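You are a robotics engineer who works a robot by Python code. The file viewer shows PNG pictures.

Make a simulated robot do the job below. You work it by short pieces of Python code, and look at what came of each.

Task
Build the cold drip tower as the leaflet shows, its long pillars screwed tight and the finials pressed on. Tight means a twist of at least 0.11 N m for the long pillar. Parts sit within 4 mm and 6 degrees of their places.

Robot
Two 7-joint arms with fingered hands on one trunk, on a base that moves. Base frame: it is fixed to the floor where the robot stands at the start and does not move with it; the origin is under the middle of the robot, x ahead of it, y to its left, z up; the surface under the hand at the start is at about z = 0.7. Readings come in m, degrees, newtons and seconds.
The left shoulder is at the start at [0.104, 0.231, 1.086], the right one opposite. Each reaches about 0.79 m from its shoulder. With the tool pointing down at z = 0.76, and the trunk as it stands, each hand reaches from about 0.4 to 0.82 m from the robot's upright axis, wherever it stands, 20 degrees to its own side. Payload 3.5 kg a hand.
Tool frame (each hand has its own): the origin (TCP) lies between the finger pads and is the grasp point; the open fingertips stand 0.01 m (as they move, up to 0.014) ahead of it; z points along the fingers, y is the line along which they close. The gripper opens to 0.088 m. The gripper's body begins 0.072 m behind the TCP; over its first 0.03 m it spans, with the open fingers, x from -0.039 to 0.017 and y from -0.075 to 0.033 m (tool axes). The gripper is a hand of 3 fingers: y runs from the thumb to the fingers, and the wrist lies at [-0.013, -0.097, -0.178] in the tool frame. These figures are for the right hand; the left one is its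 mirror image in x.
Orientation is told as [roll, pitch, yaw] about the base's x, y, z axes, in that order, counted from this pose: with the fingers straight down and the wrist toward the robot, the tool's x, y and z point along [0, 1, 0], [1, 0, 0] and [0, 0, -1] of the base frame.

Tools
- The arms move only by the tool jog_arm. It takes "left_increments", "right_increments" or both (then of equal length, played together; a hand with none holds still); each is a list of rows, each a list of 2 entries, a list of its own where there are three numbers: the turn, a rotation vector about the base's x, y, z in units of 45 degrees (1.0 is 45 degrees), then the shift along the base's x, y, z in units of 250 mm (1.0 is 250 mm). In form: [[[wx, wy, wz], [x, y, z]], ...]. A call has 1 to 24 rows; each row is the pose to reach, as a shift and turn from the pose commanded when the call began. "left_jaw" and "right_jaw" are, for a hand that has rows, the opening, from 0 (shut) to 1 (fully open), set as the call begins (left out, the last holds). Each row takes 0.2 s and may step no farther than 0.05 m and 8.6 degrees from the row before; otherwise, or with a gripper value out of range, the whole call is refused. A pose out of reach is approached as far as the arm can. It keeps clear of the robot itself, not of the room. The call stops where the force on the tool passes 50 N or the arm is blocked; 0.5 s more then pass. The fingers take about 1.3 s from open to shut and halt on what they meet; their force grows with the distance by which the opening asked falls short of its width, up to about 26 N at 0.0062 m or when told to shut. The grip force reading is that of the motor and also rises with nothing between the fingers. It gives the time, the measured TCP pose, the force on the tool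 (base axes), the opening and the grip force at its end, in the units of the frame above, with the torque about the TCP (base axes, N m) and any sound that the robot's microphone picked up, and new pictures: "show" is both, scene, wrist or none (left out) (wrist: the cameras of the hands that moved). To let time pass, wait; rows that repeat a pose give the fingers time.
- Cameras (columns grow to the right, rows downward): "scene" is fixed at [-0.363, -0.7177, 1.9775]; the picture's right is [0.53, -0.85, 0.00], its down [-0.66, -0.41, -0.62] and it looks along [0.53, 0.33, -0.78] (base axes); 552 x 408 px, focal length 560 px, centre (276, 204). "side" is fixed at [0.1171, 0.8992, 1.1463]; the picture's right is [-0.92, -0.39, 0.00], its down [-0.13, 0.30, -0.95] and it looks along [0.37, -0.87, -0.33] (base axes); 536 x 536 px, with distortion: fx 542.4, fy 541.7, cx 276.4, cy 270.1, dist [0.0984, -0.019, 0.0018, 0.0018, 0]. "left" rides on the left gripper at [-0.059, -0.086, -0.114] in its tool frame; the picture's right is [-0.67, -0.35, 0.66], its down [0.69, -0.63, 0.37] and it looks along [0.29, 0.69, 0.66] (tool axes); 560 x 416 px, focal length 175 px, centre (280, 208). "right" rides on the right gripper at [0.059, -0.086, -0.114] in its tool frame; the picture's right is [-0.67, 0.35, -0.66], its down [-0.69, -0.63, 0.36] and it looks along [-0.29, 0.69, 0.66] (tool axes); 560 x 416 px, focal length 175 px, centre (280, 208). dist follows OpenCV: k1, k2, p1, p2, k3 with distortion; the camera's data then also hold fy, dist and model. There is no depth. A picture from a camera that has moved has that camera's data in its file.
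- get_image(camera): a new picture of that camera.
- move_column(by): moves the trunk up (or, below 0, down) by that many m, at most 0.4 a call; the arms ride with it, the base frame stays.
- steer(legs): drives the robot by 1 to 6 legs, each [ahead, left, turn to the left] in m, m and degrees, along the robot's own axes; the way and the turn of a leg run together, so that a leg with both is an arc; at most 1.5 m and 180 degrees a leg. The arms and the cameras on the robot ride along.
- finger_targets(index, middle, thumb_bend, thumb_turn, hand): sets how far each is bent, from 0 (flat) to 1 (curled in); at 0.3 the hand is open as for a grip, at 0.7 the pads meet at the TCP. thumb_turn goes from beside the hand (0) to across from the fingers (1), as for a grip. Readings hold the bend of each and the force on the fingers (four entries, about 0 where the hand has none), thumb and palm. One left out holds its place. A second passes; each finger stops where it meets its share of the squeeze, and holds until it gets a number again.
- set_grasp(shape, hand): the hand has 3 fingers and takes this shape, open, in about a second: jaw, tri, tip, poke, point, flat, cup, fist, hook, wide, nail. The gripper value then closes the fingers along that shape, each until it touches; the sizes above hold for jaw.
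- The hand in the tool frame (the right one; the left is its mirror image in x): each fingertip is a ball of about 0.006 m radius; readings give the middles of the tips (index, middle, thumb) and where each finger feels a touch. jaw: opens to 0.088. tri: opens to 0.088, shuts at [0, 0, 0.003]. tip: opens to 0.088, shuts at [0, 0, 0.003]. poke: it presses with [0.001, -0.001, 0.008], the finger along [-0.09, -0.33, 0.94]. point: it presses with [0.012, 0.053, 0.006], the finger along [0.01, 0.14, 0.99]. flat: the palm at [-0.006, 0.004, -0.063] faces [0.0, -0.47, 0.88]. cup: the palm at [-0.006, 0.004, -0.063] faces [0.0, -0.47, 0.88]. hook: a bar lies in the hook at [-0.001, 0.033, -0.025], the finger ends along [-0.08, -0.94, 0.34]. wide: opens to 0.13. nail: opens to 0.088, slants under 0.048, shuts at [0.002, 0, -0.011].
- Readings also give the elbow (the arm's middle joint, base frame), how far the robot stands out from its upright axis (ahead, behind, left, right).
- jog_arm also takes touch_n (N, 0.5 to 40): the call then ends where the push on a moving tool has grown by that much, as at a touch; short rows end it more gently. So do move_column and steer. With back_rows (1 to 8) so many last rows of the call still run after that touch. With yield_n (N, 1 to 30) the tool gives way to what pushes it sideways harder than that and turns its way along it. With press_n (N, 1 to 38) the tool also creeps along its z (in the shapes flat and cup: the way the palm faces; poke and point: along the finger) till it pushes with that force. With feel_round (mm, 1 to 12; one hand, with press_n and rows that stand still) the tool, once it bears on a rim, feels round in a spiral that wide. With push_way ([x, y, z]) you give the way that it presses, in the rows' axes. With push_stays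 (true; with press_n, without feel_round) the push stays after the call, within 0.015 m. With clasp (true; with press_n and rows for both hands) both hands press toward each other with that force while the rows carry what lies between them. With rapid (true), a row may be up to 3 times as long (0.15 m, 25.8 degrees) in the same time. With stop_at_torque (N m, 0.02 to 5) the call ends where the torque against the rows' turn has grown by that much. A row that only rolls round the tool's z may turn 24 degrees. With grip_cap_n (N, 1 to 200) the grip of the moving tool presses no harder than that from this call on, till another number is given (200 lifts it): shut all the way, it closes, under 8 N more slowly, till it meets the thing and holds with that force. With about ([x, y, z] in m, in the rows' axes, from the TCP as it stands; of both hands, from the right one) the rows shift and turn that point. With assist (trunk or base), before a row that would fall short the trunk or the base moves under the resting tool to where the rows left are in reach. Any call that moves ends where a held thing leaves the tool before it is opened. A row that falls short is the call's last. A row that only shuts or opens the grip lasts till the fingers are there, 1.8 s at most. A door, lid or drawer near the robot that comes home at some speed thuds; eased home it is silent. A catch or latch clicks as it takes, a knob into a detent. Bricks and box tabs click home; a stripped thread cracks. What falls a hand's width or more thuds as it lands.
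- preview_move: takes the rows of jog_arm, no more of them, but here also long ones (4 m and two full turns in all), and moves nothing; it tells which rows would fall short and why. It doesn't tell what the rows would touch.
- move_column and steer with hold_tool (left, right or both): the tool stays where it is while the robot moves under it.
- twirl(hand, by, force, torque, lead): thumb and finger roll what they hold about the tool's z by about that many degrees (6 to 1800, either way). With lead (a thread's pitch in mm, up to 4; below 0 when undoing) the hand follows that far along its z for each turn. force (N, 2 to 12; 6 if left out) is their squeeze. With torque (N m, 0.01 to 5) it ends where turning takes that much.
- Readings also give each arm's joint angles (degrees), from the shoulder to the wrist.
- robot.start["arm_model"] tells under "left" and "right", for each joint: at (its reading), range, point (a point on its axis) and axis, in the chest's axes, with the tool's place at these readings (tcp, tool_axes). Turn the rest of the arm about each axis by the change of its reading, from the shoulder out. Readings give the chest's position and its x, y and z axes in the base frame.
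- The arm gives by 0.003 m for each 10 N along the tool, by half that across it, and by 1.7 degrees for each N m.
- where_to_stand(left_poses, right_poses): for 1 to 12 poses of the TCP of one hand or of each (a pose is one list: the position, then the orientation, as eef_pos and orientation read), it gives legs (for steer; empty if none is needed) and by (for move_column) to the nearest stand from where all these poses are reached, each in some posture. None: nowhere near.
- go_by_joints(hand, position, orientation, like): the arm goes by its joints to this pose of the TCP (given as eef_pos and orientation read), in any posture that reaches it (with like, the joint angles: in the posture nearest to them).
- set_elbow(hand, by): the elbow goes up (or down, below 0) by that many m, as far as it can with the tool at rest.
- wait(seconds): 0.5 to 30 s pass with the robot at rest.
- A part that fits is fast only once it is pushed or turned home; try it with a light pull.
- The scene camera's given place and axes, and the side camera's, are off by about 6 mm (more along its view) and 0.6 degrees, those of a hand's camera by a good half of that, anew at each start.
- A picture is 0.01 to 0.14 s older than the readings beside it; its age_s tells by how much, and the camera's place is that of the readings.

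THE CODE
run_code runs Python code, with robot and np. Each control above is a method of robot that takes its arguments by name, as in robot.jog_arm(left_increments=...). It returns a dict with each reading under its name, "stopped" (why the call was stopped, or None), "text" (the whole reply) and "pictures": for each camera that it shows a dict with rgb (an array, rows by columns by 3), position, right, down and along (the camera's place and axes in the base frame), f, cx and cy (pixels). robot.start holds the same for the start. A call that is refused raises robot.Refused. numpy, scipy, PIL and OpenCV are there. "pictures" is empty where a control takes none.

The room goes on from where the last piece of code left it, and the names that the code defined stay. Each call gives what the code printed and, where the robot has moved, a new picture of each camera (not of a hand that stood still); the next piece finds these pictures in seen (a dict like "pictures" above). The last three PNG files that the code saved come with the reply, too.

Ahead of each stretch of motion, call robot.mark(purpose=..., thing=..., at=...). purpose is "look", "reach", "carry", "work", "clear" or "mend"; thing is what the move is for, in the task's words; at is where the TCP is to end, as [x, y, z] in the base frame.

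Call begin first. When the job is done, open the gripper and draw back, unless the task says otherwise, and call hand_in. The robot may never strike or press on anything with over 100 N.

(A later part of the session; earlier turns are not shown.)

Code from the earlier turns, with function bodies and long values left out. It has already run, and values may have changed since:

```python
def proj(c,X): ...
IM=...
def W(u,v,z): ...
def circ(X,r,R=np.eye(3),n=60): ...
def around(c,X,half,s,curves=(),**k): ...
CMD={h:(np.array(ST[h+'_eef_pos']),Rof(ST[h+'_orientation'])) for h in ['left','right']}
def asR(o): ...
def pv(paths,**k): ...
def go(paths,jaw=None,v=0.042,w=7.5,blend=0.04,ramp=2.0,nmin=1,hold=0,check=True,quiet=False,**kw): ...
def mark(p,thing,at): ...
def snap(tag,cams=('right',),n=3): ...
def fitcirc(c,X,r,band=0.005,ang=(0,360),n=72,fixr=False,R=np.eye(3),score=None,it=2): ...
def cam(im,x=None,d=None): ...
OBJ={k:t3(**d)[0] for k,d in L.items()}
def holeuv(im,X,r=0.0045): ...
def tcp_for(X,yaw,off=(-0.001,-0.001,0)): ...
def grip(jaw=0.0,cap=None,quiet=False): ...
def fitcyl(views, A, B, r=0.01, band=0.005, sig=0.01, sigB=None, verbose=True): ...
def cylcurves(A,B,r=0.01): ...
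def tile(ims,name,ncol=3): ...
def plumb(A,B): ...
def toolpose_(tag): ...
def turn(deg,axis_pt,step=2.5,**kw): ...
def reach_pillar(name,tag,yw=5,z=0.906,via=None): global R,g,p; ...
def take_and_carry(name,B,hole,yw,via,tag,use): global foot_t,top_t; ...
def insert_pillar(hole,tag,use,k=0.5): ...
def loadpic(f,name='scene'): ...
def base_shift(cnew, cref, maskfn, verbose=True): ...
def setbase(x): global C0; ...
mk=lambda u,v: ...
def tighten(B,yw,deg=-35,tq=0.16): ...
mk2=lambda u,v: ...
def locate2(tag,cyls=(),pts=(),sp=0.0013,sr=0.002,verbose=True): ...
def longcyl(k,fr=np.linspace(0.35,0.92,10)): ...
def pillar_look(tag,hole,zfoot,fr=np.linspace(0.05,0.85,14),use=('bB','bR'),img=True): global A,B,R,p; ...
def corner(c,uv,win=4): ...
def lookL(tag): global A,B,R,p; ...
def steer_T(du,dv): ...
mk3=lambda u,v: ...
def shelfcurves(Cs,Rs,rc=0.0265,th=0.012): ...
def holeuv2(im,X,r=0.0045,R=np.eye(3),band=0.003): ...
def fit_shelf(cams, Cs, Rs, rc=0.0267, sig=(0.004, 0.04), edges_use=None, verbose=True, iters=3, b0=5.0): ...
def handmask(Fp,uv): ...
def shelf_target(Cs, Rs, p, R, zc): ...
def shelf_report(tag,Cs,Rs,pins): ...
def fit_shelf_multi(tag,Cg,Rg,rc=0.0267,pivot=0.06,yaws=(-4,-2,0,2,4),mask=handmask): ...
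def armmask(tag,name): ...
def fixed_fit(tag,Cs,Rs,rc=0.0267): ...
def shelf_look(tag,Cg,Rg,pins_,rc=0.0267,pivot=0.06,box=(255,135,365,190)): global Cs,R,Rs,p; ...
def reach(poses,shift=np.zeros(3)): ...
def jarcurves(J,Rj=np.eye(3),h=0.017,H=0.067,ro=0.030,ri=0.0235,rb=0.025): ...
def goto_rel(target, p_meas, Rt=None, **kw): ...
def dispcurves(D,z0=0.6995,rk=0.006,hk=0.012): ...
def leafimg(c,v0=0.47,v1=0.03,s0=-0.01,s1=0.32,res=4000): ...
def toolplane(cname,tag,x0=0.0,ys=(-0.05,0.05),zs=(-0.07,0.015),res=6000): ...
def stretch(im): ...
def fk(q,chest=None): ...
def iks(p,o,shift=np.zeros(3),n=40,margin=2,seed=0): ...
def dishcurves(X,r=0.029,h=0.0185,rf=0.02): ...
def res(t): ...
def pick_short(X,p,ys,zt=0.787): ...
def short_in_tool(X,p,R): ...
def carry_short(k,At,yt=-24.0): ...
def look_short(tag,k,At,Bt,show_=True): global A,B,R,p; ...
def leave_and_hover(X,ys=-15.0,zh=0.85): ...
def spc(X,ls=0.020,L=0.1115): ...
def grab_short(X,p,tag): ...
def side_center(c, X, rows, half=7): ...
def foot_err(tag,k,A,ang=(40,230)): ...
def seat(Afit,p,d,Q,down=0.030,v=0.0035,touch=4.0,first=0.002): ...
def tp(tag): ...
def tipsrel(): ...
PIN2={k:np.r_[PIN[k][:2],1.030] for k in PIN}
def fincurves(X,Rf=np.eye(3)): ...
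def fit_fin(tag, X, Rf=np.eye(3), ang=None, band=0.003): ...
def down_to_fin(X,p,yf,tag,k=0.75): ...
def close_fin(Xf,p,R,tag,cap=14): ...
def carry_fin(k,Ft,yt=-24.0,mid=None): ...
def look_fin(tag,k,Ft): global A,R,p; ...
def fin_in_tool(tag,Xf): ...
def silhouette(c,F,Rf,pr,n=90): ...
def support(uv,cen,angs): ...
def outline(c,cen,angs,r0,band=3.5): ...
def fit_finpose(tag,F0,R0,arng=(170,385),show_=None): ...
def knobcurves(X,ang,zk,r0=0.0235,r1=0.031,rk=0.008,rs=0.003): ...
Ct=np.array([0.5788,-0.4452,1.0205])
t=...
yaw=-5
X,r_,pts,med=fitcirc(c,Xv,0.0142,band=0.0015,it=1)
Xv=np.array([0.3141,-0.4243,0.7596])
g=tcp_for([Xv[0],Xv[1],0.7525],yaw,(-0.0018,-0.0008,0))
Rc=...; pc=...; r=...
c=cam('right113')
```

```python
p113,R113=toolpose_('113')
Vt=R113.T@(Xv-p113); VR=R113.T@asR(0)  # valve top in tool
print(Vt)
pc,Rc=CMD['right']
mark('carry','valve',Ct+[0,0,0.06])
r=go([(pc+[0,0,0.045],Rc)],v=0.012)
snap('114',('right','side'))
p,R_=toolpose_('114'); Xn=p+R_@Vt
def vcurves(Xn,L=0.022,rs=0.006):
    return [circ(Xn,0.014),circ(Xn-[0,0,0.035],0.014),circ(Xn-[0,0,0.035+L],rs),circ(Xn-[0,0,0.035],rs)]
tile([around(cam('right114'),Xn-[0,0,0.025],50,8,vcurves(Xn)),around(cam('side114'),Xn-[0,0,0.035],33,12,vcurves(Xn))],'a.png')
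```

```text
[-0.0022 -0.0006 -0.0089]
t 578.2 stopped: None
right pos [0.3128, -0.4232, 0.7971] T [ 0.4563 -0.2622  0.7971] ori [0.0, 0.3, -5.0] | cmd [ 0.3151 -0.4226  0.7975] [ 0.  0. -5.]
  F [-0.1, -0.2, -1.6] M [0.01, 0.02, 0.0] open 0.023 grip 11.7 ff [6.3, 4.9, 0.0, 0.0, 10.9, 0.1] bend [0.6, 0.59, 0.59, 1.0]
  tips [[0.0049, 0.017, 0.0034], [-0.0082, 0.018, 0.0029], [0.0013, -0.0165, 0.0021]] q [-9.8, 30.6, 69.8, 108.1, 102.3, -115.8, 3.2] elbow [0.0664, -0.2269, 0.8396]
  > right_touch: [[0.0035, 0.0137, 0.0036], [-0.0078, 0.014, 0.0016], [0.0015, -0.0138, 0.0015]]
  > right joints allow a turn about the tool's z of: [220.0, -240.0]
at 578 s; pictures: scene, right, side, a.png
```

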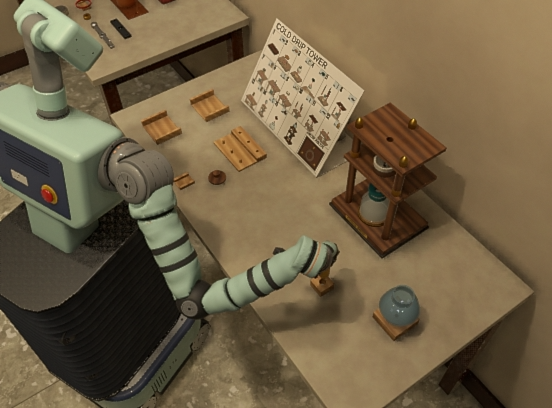

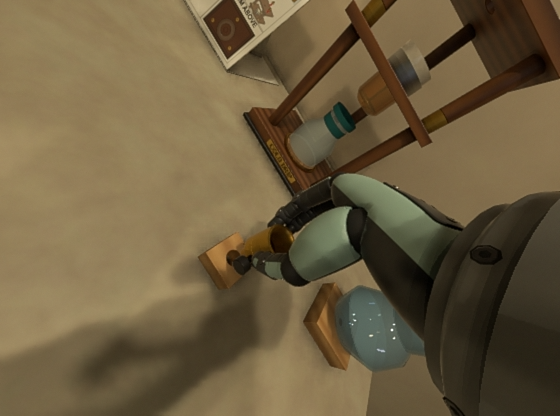

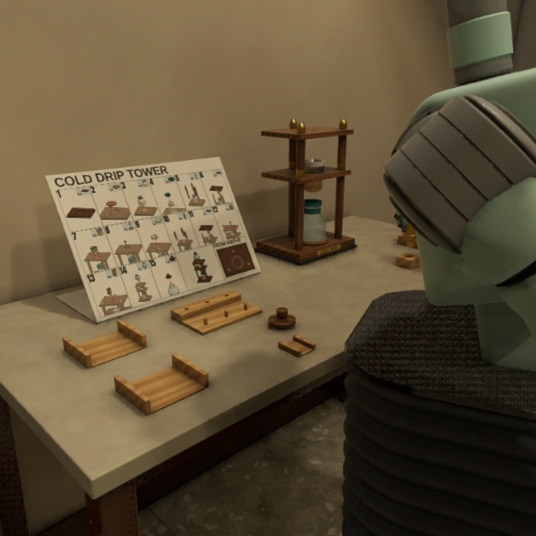

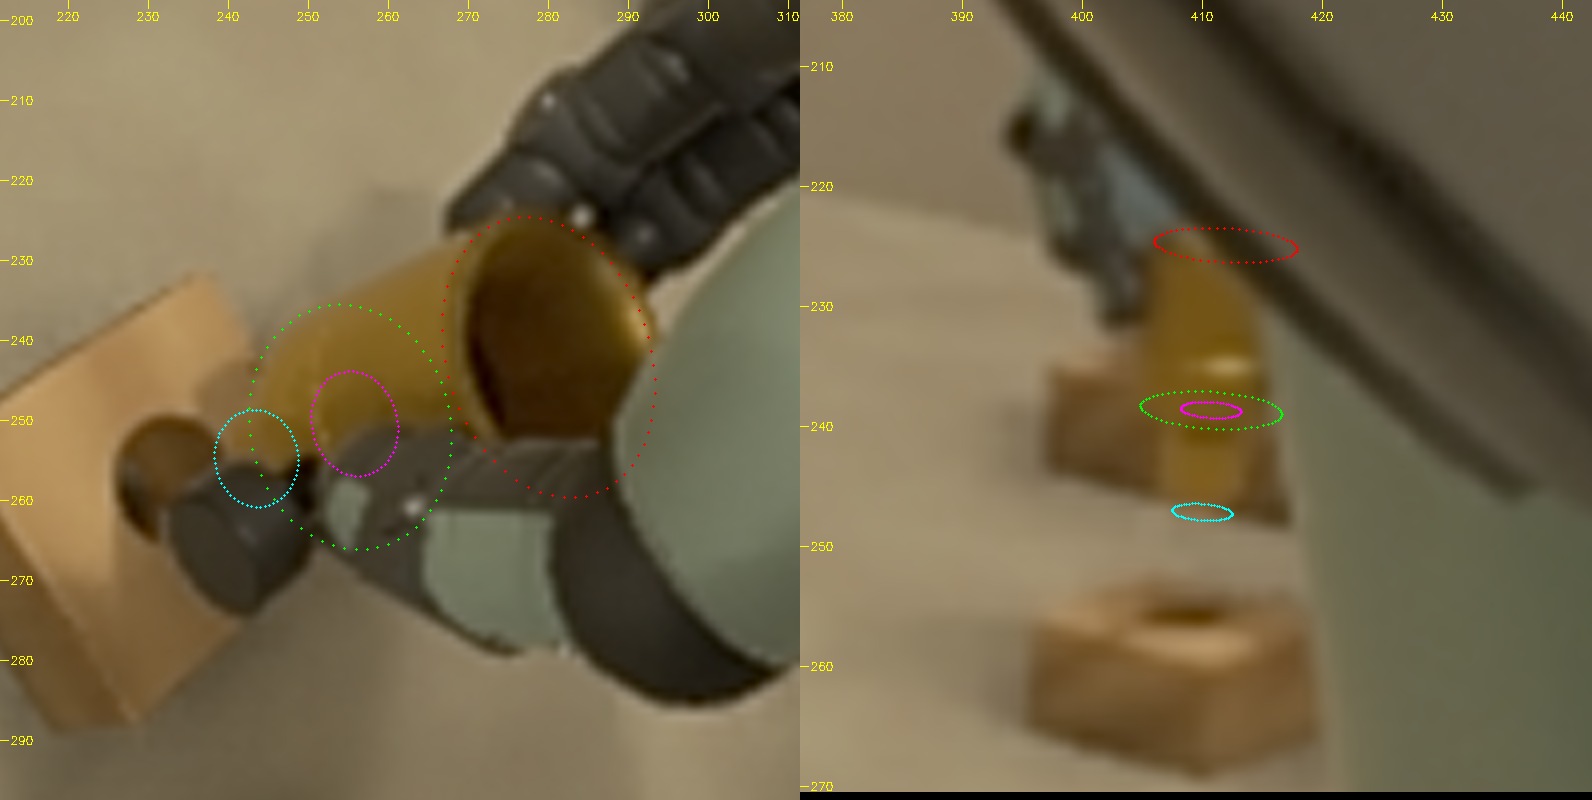

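```python
pc,Rc=CMD['right']; yaw2=-5+0.8
h=tcp_for([Ct[0],Ct[1],1.074],yaw2,(-0.0022,-0.0006,0))
wps=[(W(0.53,-0.215,1.09),yaw2,0.08),(h+[0,0,0.018],yaw2,0.012),(h,yaw2)]
print(pv({'right':wps+[(h-[0,0,0.03],yaw2)]}))
S=iks(h,yaw2); print(S.round(2)[::max(1,len(S)//10)])
```

```text
15 rows: every row is in reach
right fingertips at the last pose, as now bent (base frame): [[0.595, -0.44, 1.04], [0.595, -0.454, 1.04], [0.561, -0.441, 1.041]]
{'stopped': None, 'text': 'every row is in reach\nright fingertips at the last pose, as now bent (base frame): [[0.595, -0.44, 1.04], [0.595, -0.454, 1.04], [0.561, -0.441, 1.041]]', 'every row is in reach': '', 'right fingertips at the last pose, as now bent (base frame)': [[0.595, -0.44, 1.04], [0.595, -0.454, 1.04], [0.561, -0.441, 1.041]], 'pictures': {}}
[[  62.16   69.68   32.76   60.72   93.76 -138.81   27.67    0.34   -0.3     1.05]
 [  59.49   72.63   28.92   60.54   97.11 -134.16   27.07    0.33   -0.31    1.05]
 [  58.23   74.11   27.01   60.45   98.72 -131.81   26.67    0.32   -0.31    1.06]
 [  80.04   55.18   55.05   61.73   64.78 -155.13   19.63    0.41   -0.25    1.06]
 [  53.03   81.2    17.94   60.07  105.99 -120.74   24.15    0.29   -0.33    1.07]
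 [  48.49   91.48    3.35   59.72  116.6  -105.43   19.12    0.26   -0.33    1.1 ]
 [  48.34   92.65    1.39   59.71  117.87 -103.74   18.44    0.26   -0.33    1.11]
 [  71.36  105.14  -44.75   61.3   133.09  -85.7     9.27    0.24   -0.33    1.16]
 [  92.9   106.47  -69.59   62.21  134.82  -82.82    7.44    0.23   -0.33    1.17]
 [  93.55  106.49  -70.32   62.23  134.85  -82.76    7.39    0.23   -0.33    1.17]
 [ 110.38  106.75  -88.72   62.47  135.37  -81.22    6.34    0.23   -0.33    1.18]
 [ -42.87  117.05   57.88   52.34  143.34  -78.88    2.18    0.24   -0.31    1.18]
 [ -31.19  118.1    42.36   52.96  147.33  -76.94    0.47    0.24   -0.31    1.19]
 [ -25.43  119.02   34.08   53.33  149.94  -75.67   -0.77    0.24   -0.31    1.2 ]
 [ 120.61   46.72   99.82   62.39  -38.82 -110.65  -41.97    0.43   -0.17    1.2 ]
 [ -14.04  123.57   12.67   54.17  160.63  -71.02   -6.45    0.24   -0.3     1.21]
 [ -13.46  124.16   10.9    54.22  161.96  -70.54   -7.18    0.24   -0.3     1.22]
 [ -18.31  142.14  -22.27   53.8    -6.36   65.28  113.66    0.28   -0.25    1.26]]
at 578 s; pictures: scene, side
```

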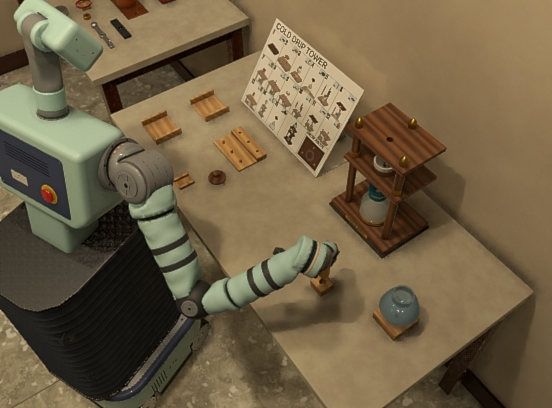

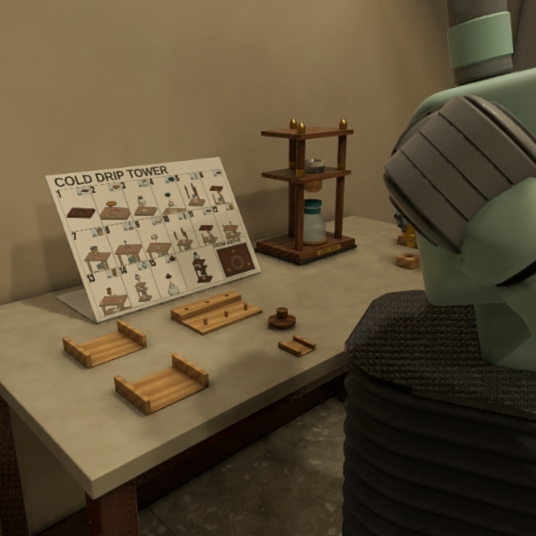

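```python
mark('carry','valve',h)
wps=[(W(0.53,-0.215,1.095),yaw2,0.08),(h+[0,0,0.018],yaw2,0.012),(h,yaw2)]
r=go(wps,v=0.036,ramp=4)
snap('115',('right','side','scene'))
p,R_=toolpose_('115'); Xn=p+R_@Vt; print(p,Xn)
def vcurves(Xn,L=0.019,rs=0.007,A=np.eye(3)):
    z=A[:,2]
    return [circ(Xn,0.014,A),circ(Xn-z*0.035,0.014,A),circ(Xn-z*(0.035+L),rs,A),circ(Ct,0.0085)]
tile([around(cam('right115'),Xn-[0,0,0.03],45,9,vcurves(Xn)),around(cam('side115'),Xn-[0,0,0.03],25,16,vcurves(Xn)),around(cam('scene115'),Xn-[0,0,0.03],25,16,vcurves(Xn))],'a.png',2)
```

```text
t 582.7 stopped: None
right pos [0.5777, -0.4412, 1.0746] T [ 0.7062 -0.1724  1.0746] ori [0.2, 0.2, -4.5] | cmd [ 0.5796 -0.443   1.074 ] [ 0.   0.  -4.2]
  F [0.3, 0.4, -1.2] M [0.05, 0.0, 0.0] open 0.023 grip 12.2 ff [6.0, 4.5, 0.0, 0.1, 10.3, 0.1] bend [0.61, 0.59, 0.6, 1.0]
  tips [[0.0057, 0.0166, 0.0027], [-0.0082, 0.018, 0.0029], [0.0021, -0.0176, 0.0018]] q [-23.6, 116.6, 36.3, 55.9, 145.6, -77.3, 2.5] elbow [0.231, -0.3164, 1.1922]
  > right_touch: [[0.0043, 0.0127, 0.0033], [-0.0082, 0.0148, 0.0029], [0.0003, -0.014, 0.0022]]
  > right joints allow a turn about the tool's z of: [110.0, -10.0]
[ 0.5775 -0.4411  1.0739] [ 0.5768 -0.4432  1.0828]
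at 583 s; pictures: scene, right, side, a.png
```

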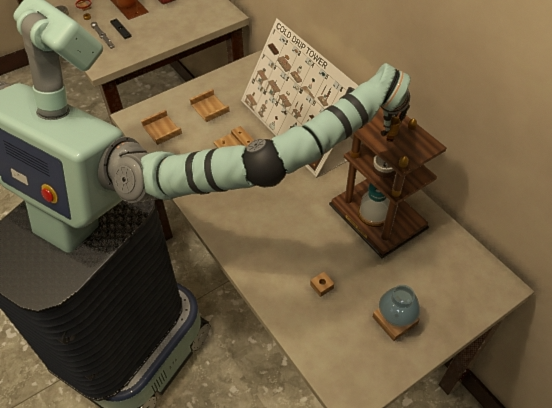

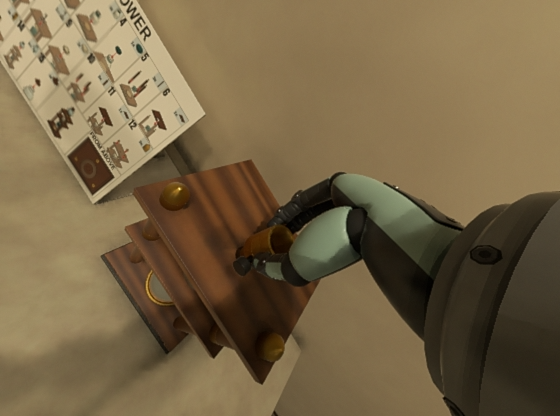

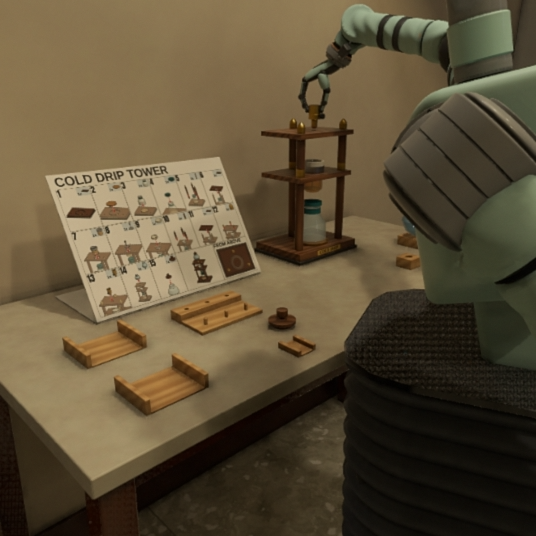

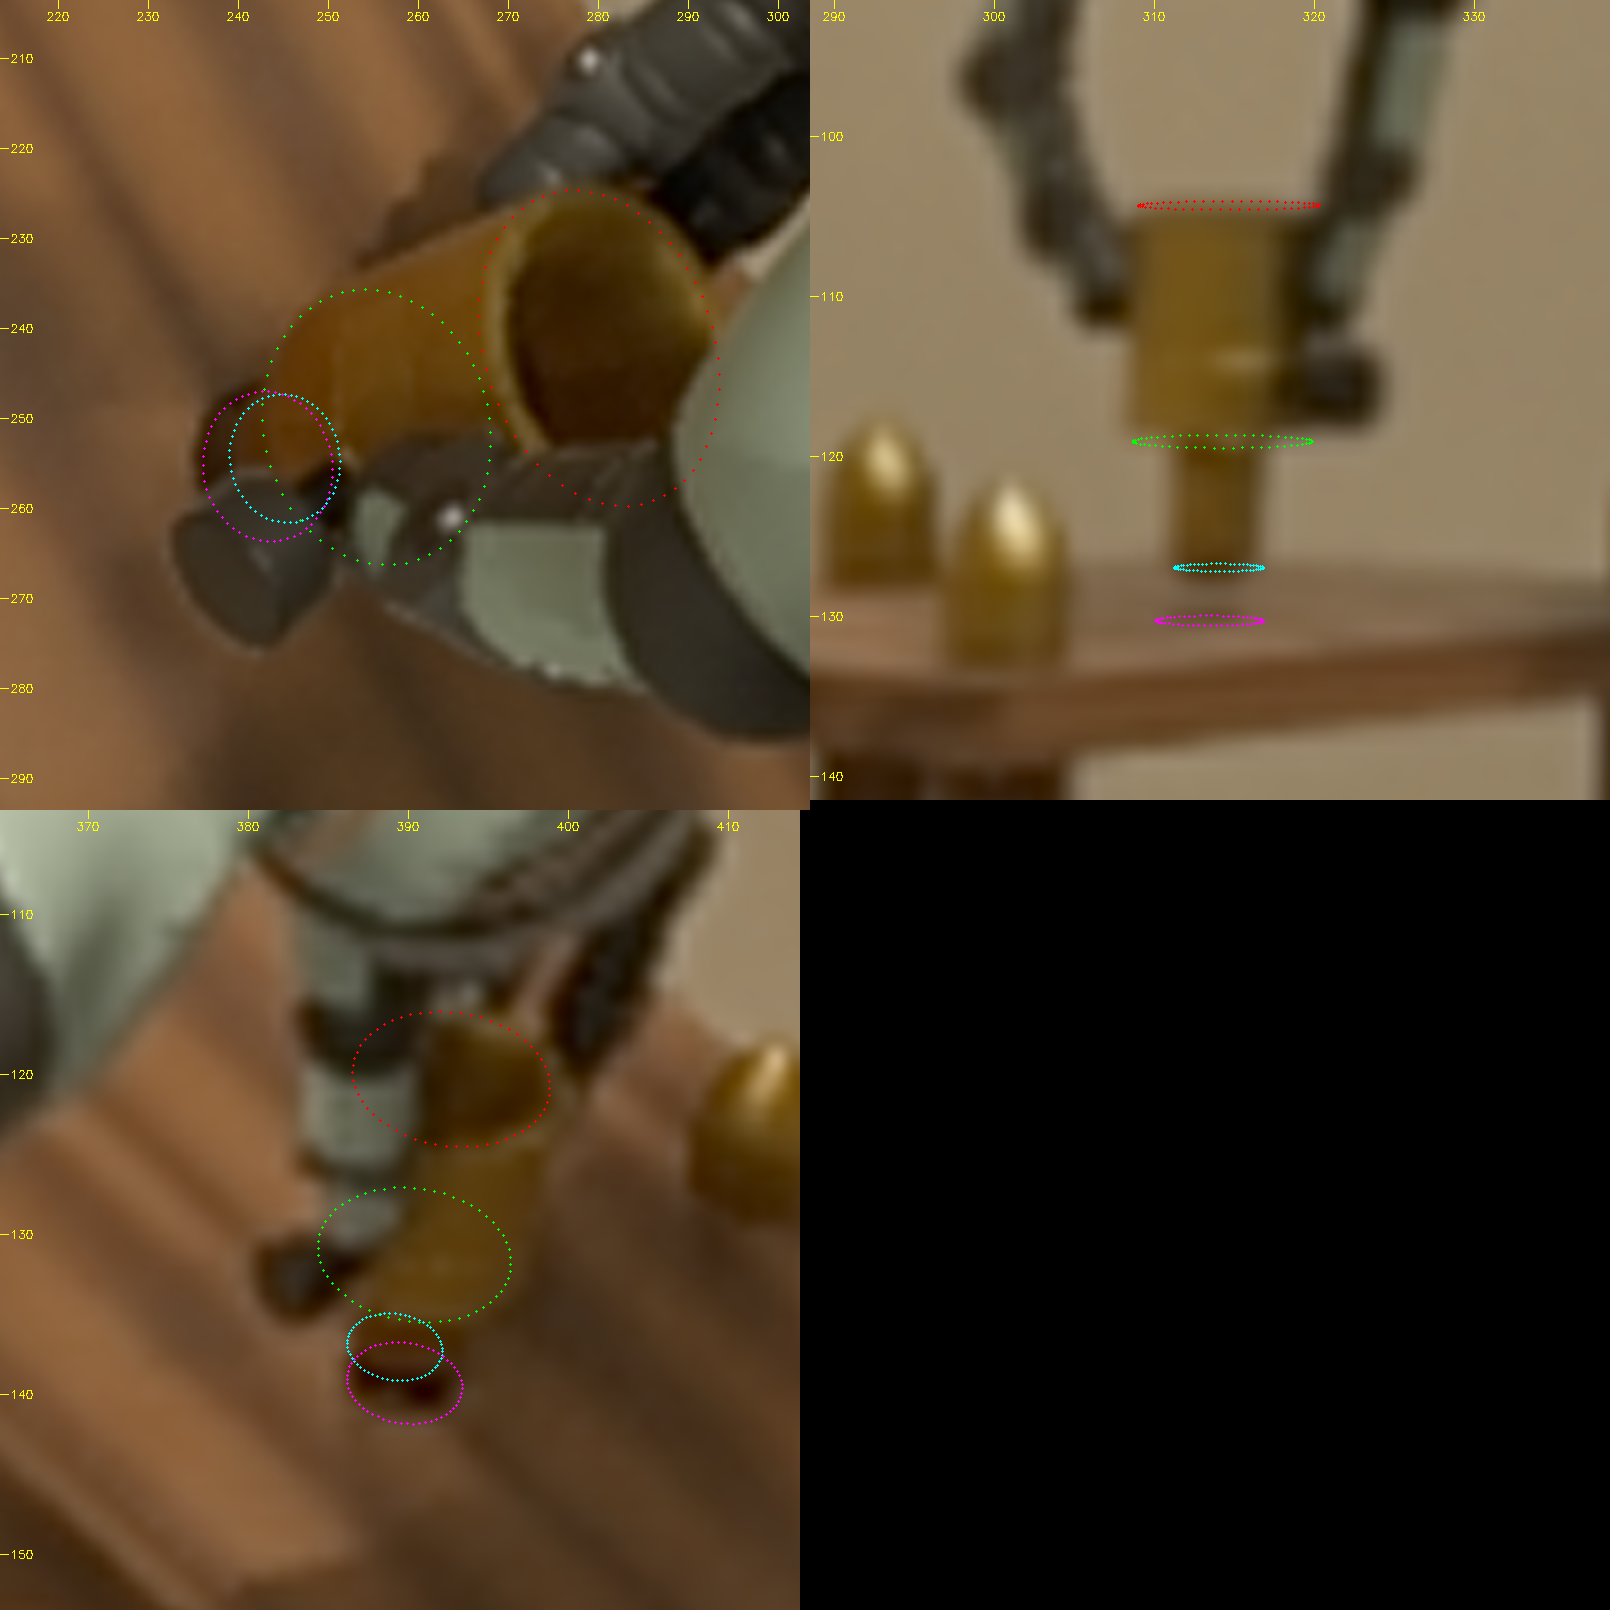

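```python
c=cam('right115')
X,r_,pts,med=fitcirc(c,Ct,0.0085,band=0.002,ang=(60,170),fixr=True,it=1,n=30); print(X,med)
pc,Rc=CMD['right']
mark('carry','valve',pc-[0,0,0.028])
r=go([(pc+[-0.0002,0.0003,-0.002],Rc)],v=0.001,nmin=3)
snap('116',('right','side'))
p,R_=toolpose_('116'); Xn=p+R_@Vt; print(p,Xn)
c=cam('right116')
X,r_,pts,med=fitcirc(c,Ct,0.0085,band=0.002,ang=(60,170),fixr=True,it=1,n=30); print(X,med)
tile([around(c,Xn-[0,0,0.05],25,16,vcurves(Xn,0.023)+[pts]),around(cam('side116'),Xn-[0,0,0.03],25,16,vcurves(Xn,0.023))],'a.png',2)
```

```text
[ 0.5787 -0.4438  1.0205] 0.00019626109101741375
t 584.0 stopped: None
right pos [0.5758, -0.4436, 1.0708] T [ 0.7054 -0.1754  1.0708] ori [0.3, 0.2, -4.5] | cmd [ 0.5794 -0.4427  1.072 ] [ 0.   0.  -4.2]
  F [0.3, -0.2, -1.0] M [-0.02, -0.02, -0.02] open 0.0227 grip 12.4 ff [5.6, 4.8, 0.0, 0.1, 10.3, 0.0] bend [0.61, 0.59, 0.6, 1.0]
  tips [[0.0057, 0.0166, 0.0027], [-0.0106, 0.0181, 0.003], [-0.0007, -0.0182, 0.0023]] q [-23.4, 116.0, 36.2, 56.4, 145.1, -77.1, 2.4] elbow [0.23, -0.3146, 1.1898]
  > right_touch: [[0.0045, 0.0134, 0.0029], [-0.0077, 0.0147, 0.003], [0.0, -0.0139, 0.0023]]
  > right joints allow a turn about the tool's z of: [110.0, -10.0]
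[ 0.5764 -0.4434  1.0702] [ 0.5757 -0.4456  1.0791]
[ 0.579  -0.4447  1.0205] 7.56241295788258e-05
at 584 s; pictures: scene, right, side, a.png
```

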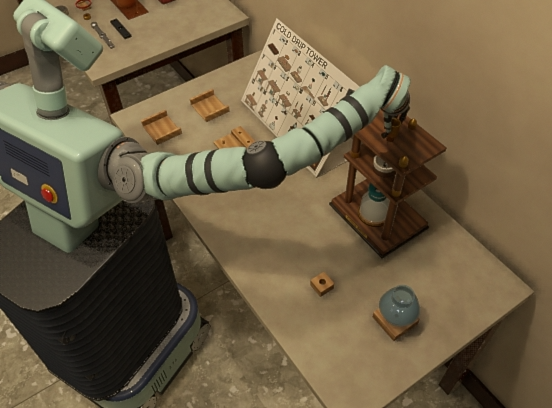

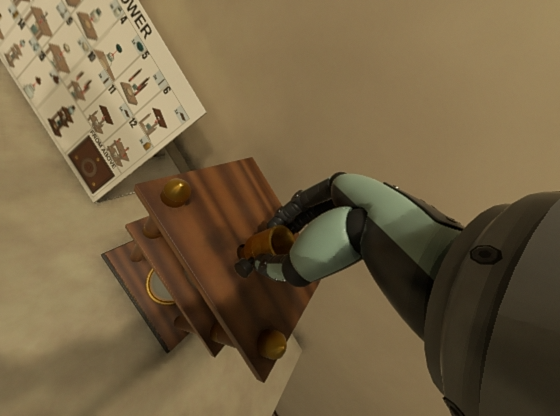

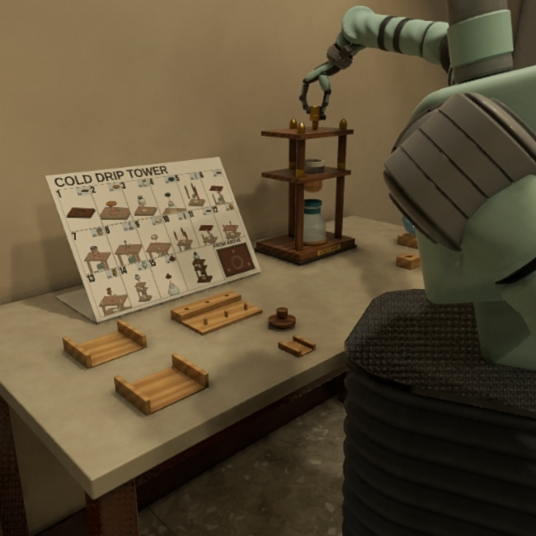

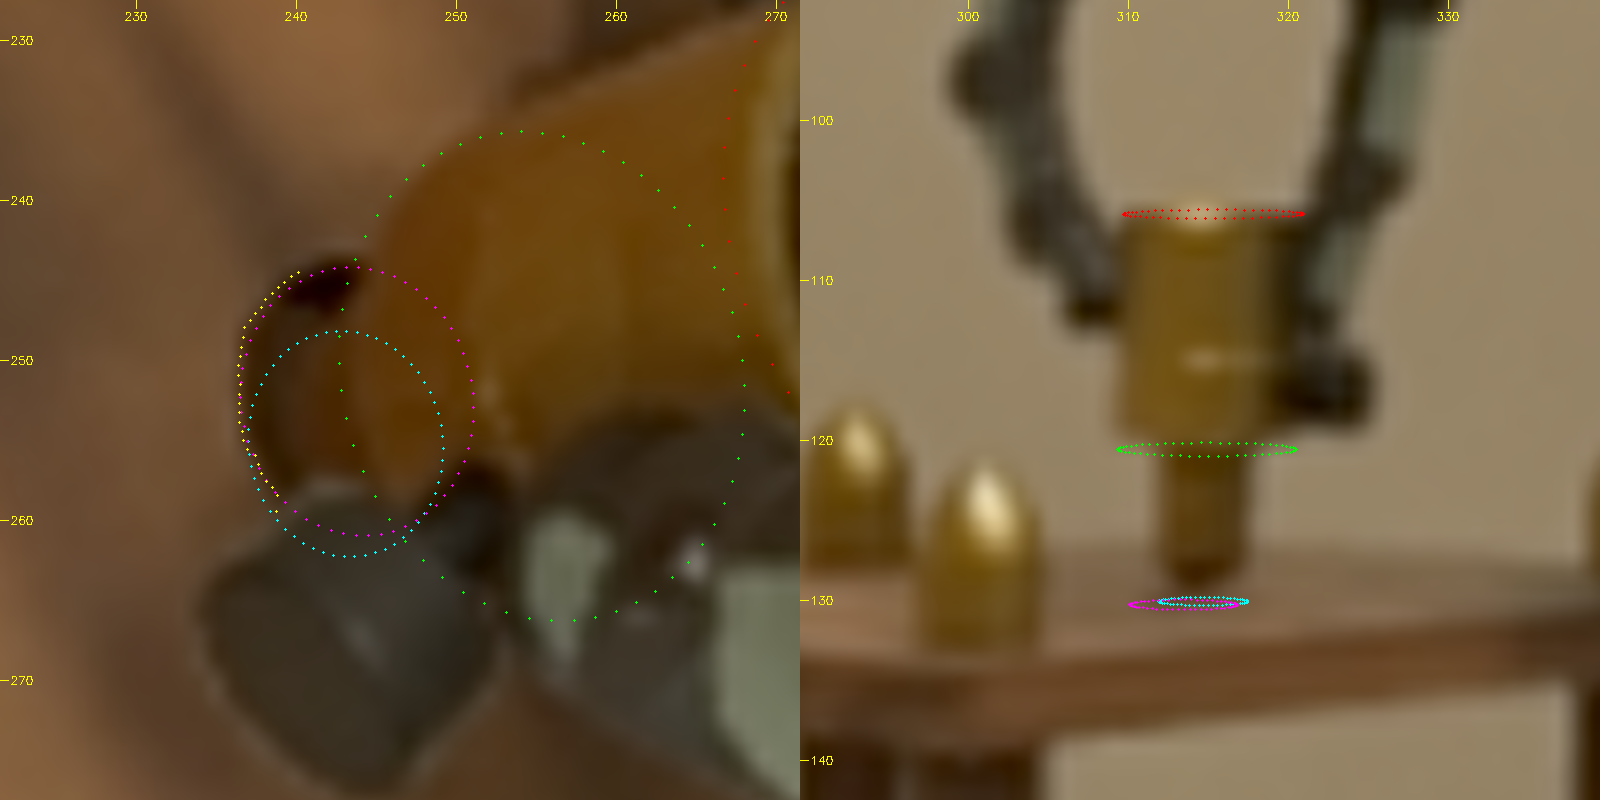

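```python
Ct=np.array([0.5789,-0.4447,1.0205])
pc,Rc=CMD['right']
r=go([(pc+[0.0018,0.0004,0.0],Rc)],v=0.001,nmin=3)
snap('117',('right','side'))
p,R_=toolpose_('117'); Xn=p+R_@Vt; print(p,Xn,Xn-Ct)
c=cam('right117')
X,r_,pts,med=fitcirc(c,Ct,0.0085,band=0.002,ang=(60,170),fixr=True,it=1,n=30); print(X,med)
tile([around(c,Xn-[0,0,0.05],25,16,vcurves(Xn,0.017)+[pts]),around(cam('side117'),Xn-[0,0,0.03],25,16,vcurves(Xn,0.017))],'a.png',2)
```

```text
t 585.0 stopped: None
right pos [0.5801, -0.4441, 1.0713] T [ 0.7095 -0.1741  1.0713] ori [0.2, 0.3, -4.5] | cmd [ 0.5812 -0.4423  1.072 ] [ 0.   0.  -4.2]
  F [-0.3, -0.3, -1.2] M [-0.01, 0.0, 0.03] open 0.0227 grip 11.4 ff [5.8, 4.7, 0.0, 0.0, 10.2, 0.0] bend [0.61, 0.59, 0.6, 1.0]
  tips [[0.0057, 0.0166, 0.0027], [-0.0106, 0.0181, 0.003], [0.0, -0.0187, 0.0018]] q [-24.9, 117.4, 35.8, 54.9, 147.1, -76.4, 1.1] elbow [0.2341, -0.314, 1.1941]
  > right_touch: [[0.0035, 0.0122, 0.0033], [-0.008, 0.0147, 0.0026], [-0.0002, -0.014, 0.0019]]
  > right joints allow a turn about the tool's z of: [110.0, -10.0]
[ 0.5802 -0.4444  1.0712] [ 0.5794 -0.4466  1.0801] [ 0.0005 -0.0019  0.0596]
[ 0.5796 -0.4453  1.0205] 0.00011068492858841775
at 585 s; pictures: scene, right, side, a.png
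```

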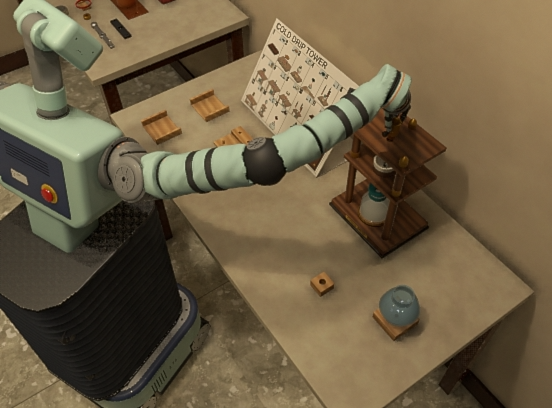

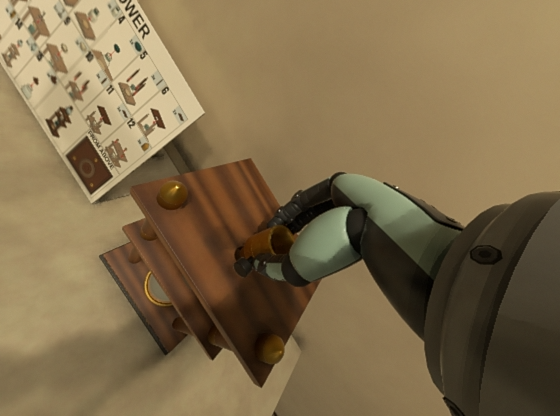

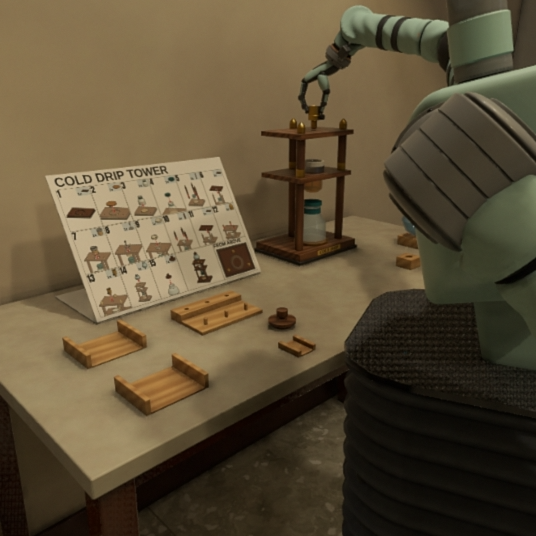

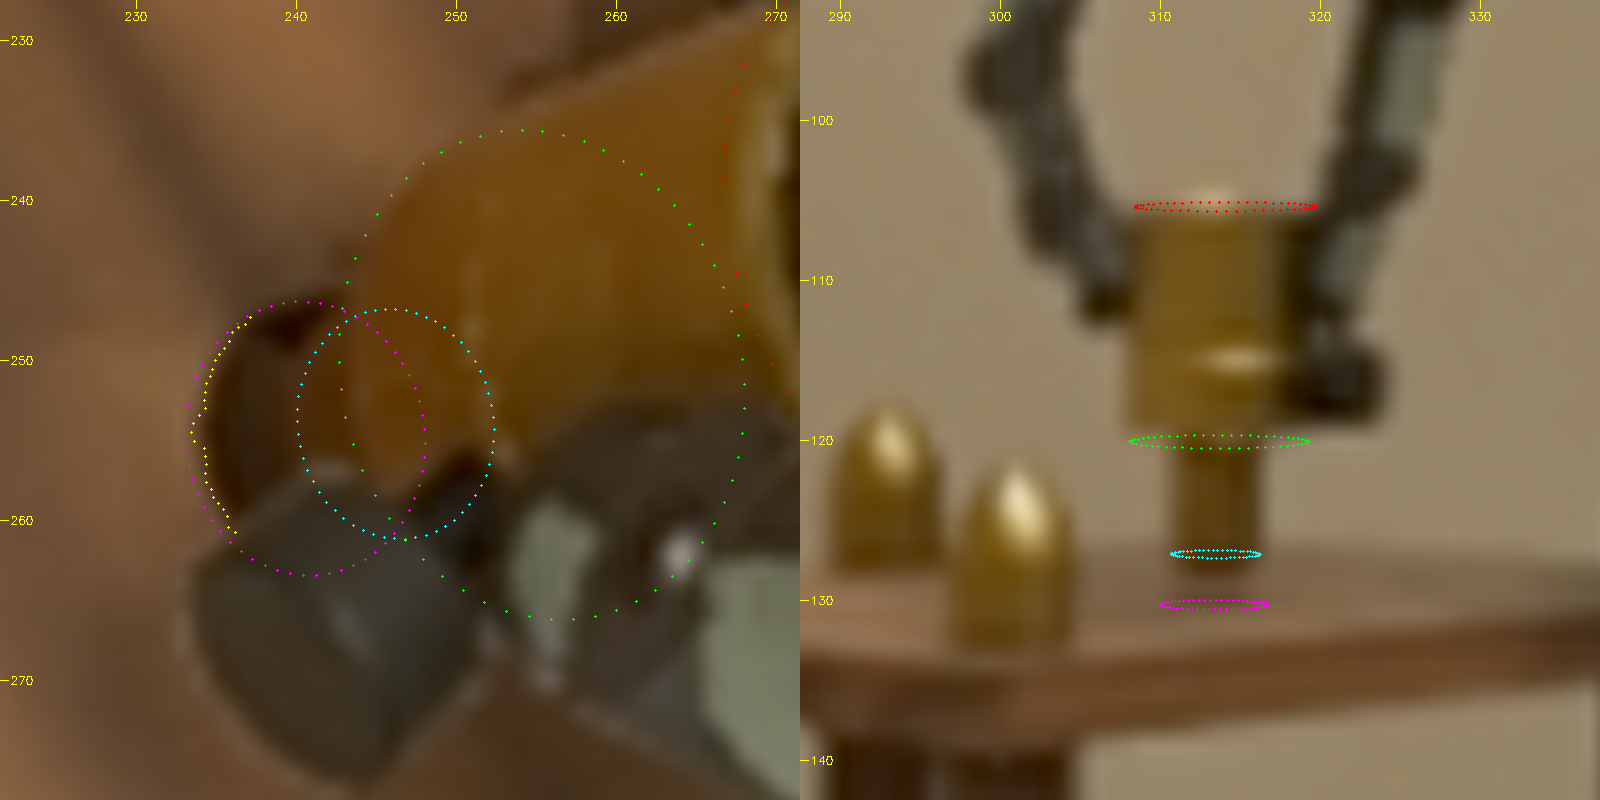

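```python
pc,Rc=CMD['right']; d=np.array([-0.0003,0.0005,0])
mark('carry','valve',pc+d-[0,0,0.026])
r=go([(pc+d-[0,0,0.001],Rc,0.0005),(pc+d-[0,0,0.031],Rc)],v=0.003,touch_n=4)
snap('118',('right','side','scene'))
p,R_=toolpose_('118'); Xn=p+R_@Vt; print(p,Xn,Xn-Ct)
c=cam('right118')
tile([around(c,Xn-[0,0,0.02],36,11,knobcurves(Xn,180-22.85,Xn[2]-0.0266,0.021,0.0275,0.007)),around(cam('side118'),Xn-[0,0,0.03],25,16,vcurves(Xn,0.017))],'a.png',2)
```

```text
t 588.0 stopped: stopped in row 12 (right hand): the force on the tool changed by as much as was asked; the commanded pose now lies on the row's line, as far along as the tool got
right pos [0.5783, -0.4422, 1.0453] T [ 0.7071 -0.1731  1.0453] ori [0.2, 0.3, -4.5] | cmd [ 0.5783 -0.4422  1.0453] [ 0.2  0.3 -4.5]
  F [0.1, 0.3, 1.4] M [0.0, 0.0, -0.03] open 0.0222 grip 12.2 ff [6.5, 5.3, 0.0, 0.1, 11.0, 0.0] bend [0.61, 0.59, 0.6, 1.0]
  tips [[0.0057, 0.0166, 0.0027], [-0.0088, 0.0177, 0.0036], [0.0016, -0.0183, 0.0033]] q [-24.8, 114.6, 34.9, 59.8, 143.4, -72.2, 1.4] elbow [0.2273, -0.3233, 1.1816]
  > right_touch: [[0.0043, 0.0128, 0.0033], [-0.0083, 0.0135, 0.0033], [0.001, -0.0143, 0.0034]]
  > right joints allow a turn about the tool's z of: [110.0, -10.0]
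  > stopped in row 12 (right hand): the force on the tool changed by as much as was asked; the commanded pose now lies on the row's line, as far along as the tool got
[ 0.5785 -0.442   1.0456] [ 0.5778 -0.4442  1.0544] [-0.0011  0.0005  0.0339]
at 588 s; pictures: scene, right, side, a.png
```

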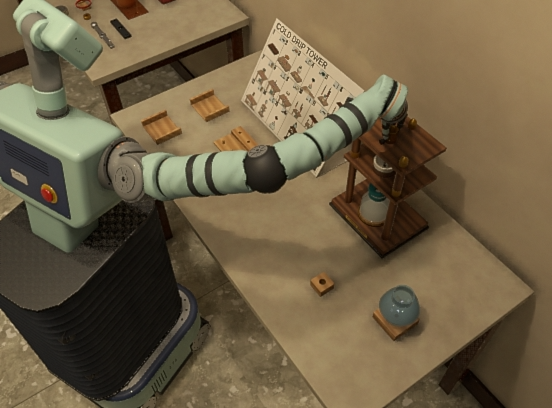

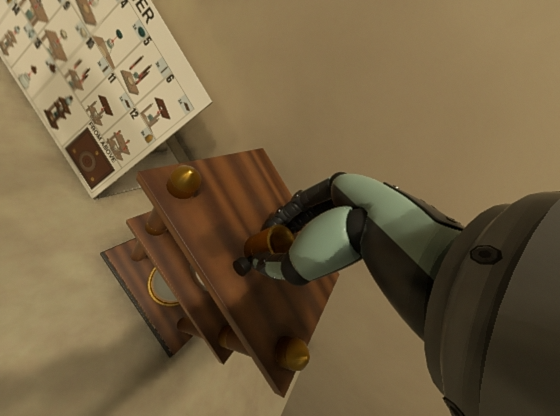

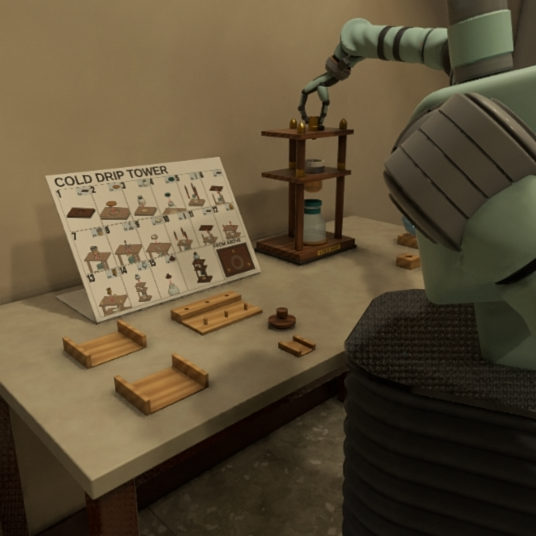

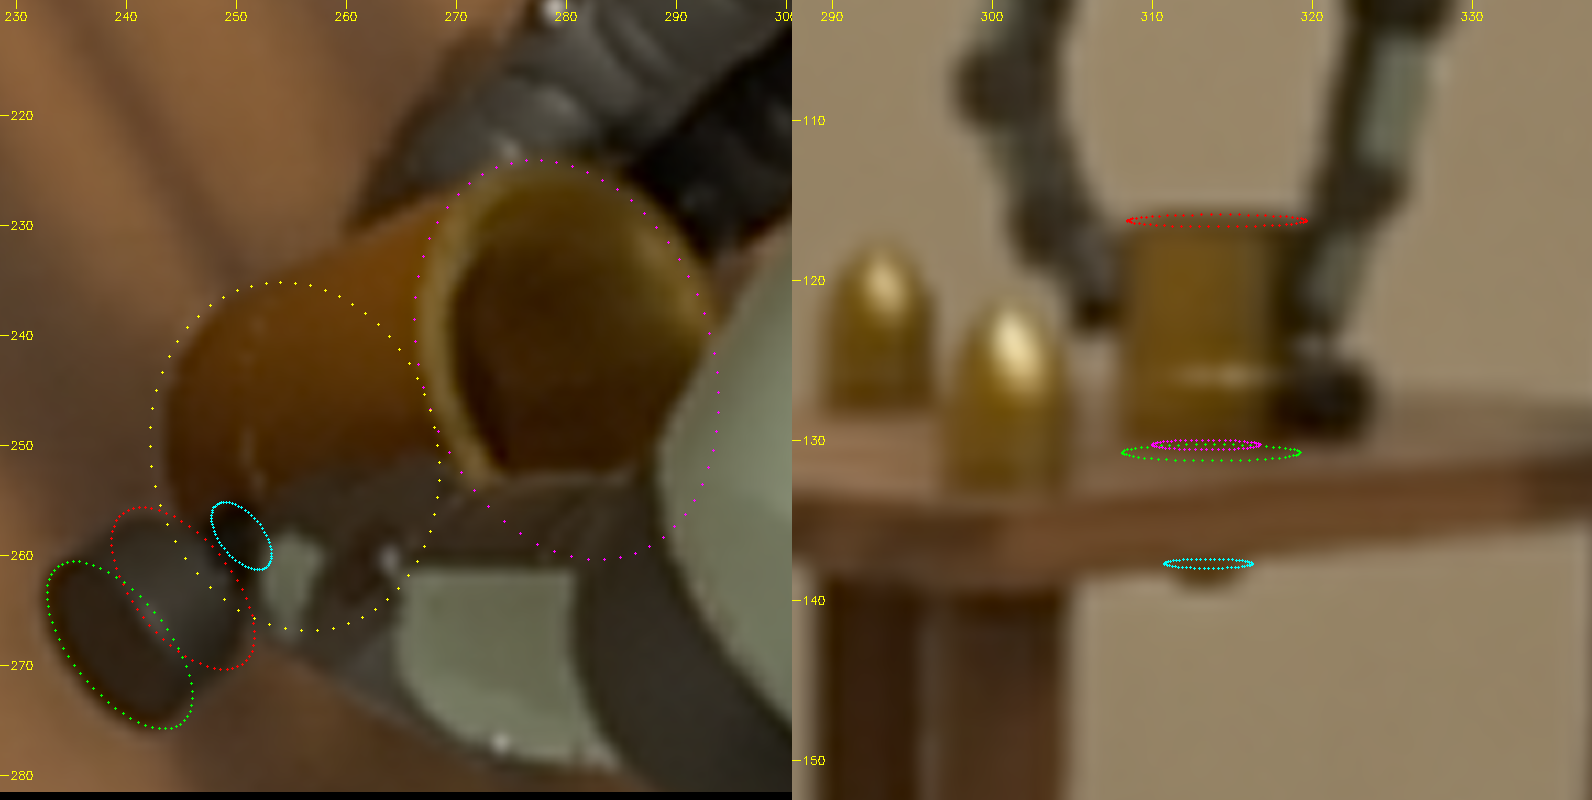

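```python
Xg=np.array(OBJ['globe_top'])
def gcurves(X,A=np.eye(3)):
    z=A[:,2]
    return [circ(X,0.0235,A),circ(X-z*0.016,0.0235,A),circ(X-z*0.055,0.045,A),circ(X-z*0.12,0.01,A)]
L_=[]
for k in IM:
    if k.startswith('right'):
        c=cam(k); uv=proj(c,Xg)[0]; dist=np.linalg.norm(np.array(c['position'])-Xg)
        if 0<uv[0]<560 and 0<uv[1]<416 and (Xg-np.array(c['position']))@np.array(c['along'])>0 and dist<0.35: L_.append((round(dist,3),k,uv.round(0).tolist()))
L_.sort(); print(L_)
ims=[around(cam(k),Xg-[0,0,0.05],hh,s,gcurves(Xg)) for k,hh,s in (('right50',75,4),('right51',75,4),('right114',75,4),('side63',37,8),('side64',37,8),('scene118',37,8))]
tile(ims,'a.png',3)
```

```text
[(np.float64(0.217), 'right55', [426.0, 239.0]), (np.float64(0.217), 'right56', [428.0, 239.0]), (np.float64(0.217), 'right57', [428.0, 239.0]), (np.float64(0.219), 'right54', [402.0, 243.0]), (np.float64(0.283), 'right113', [481.0, 336.0]), (np.float64(0.287), 'right112', [438.0, 329.0]), (np.float64(0.291), 'right114', [423.0, 328.0]), (np.float64(0.307), 'right51', [368.0, 124.0]), (np.float64(0.308), 'right50', [344.0, 137.0])]
at 588 s; pictures: a.png
```

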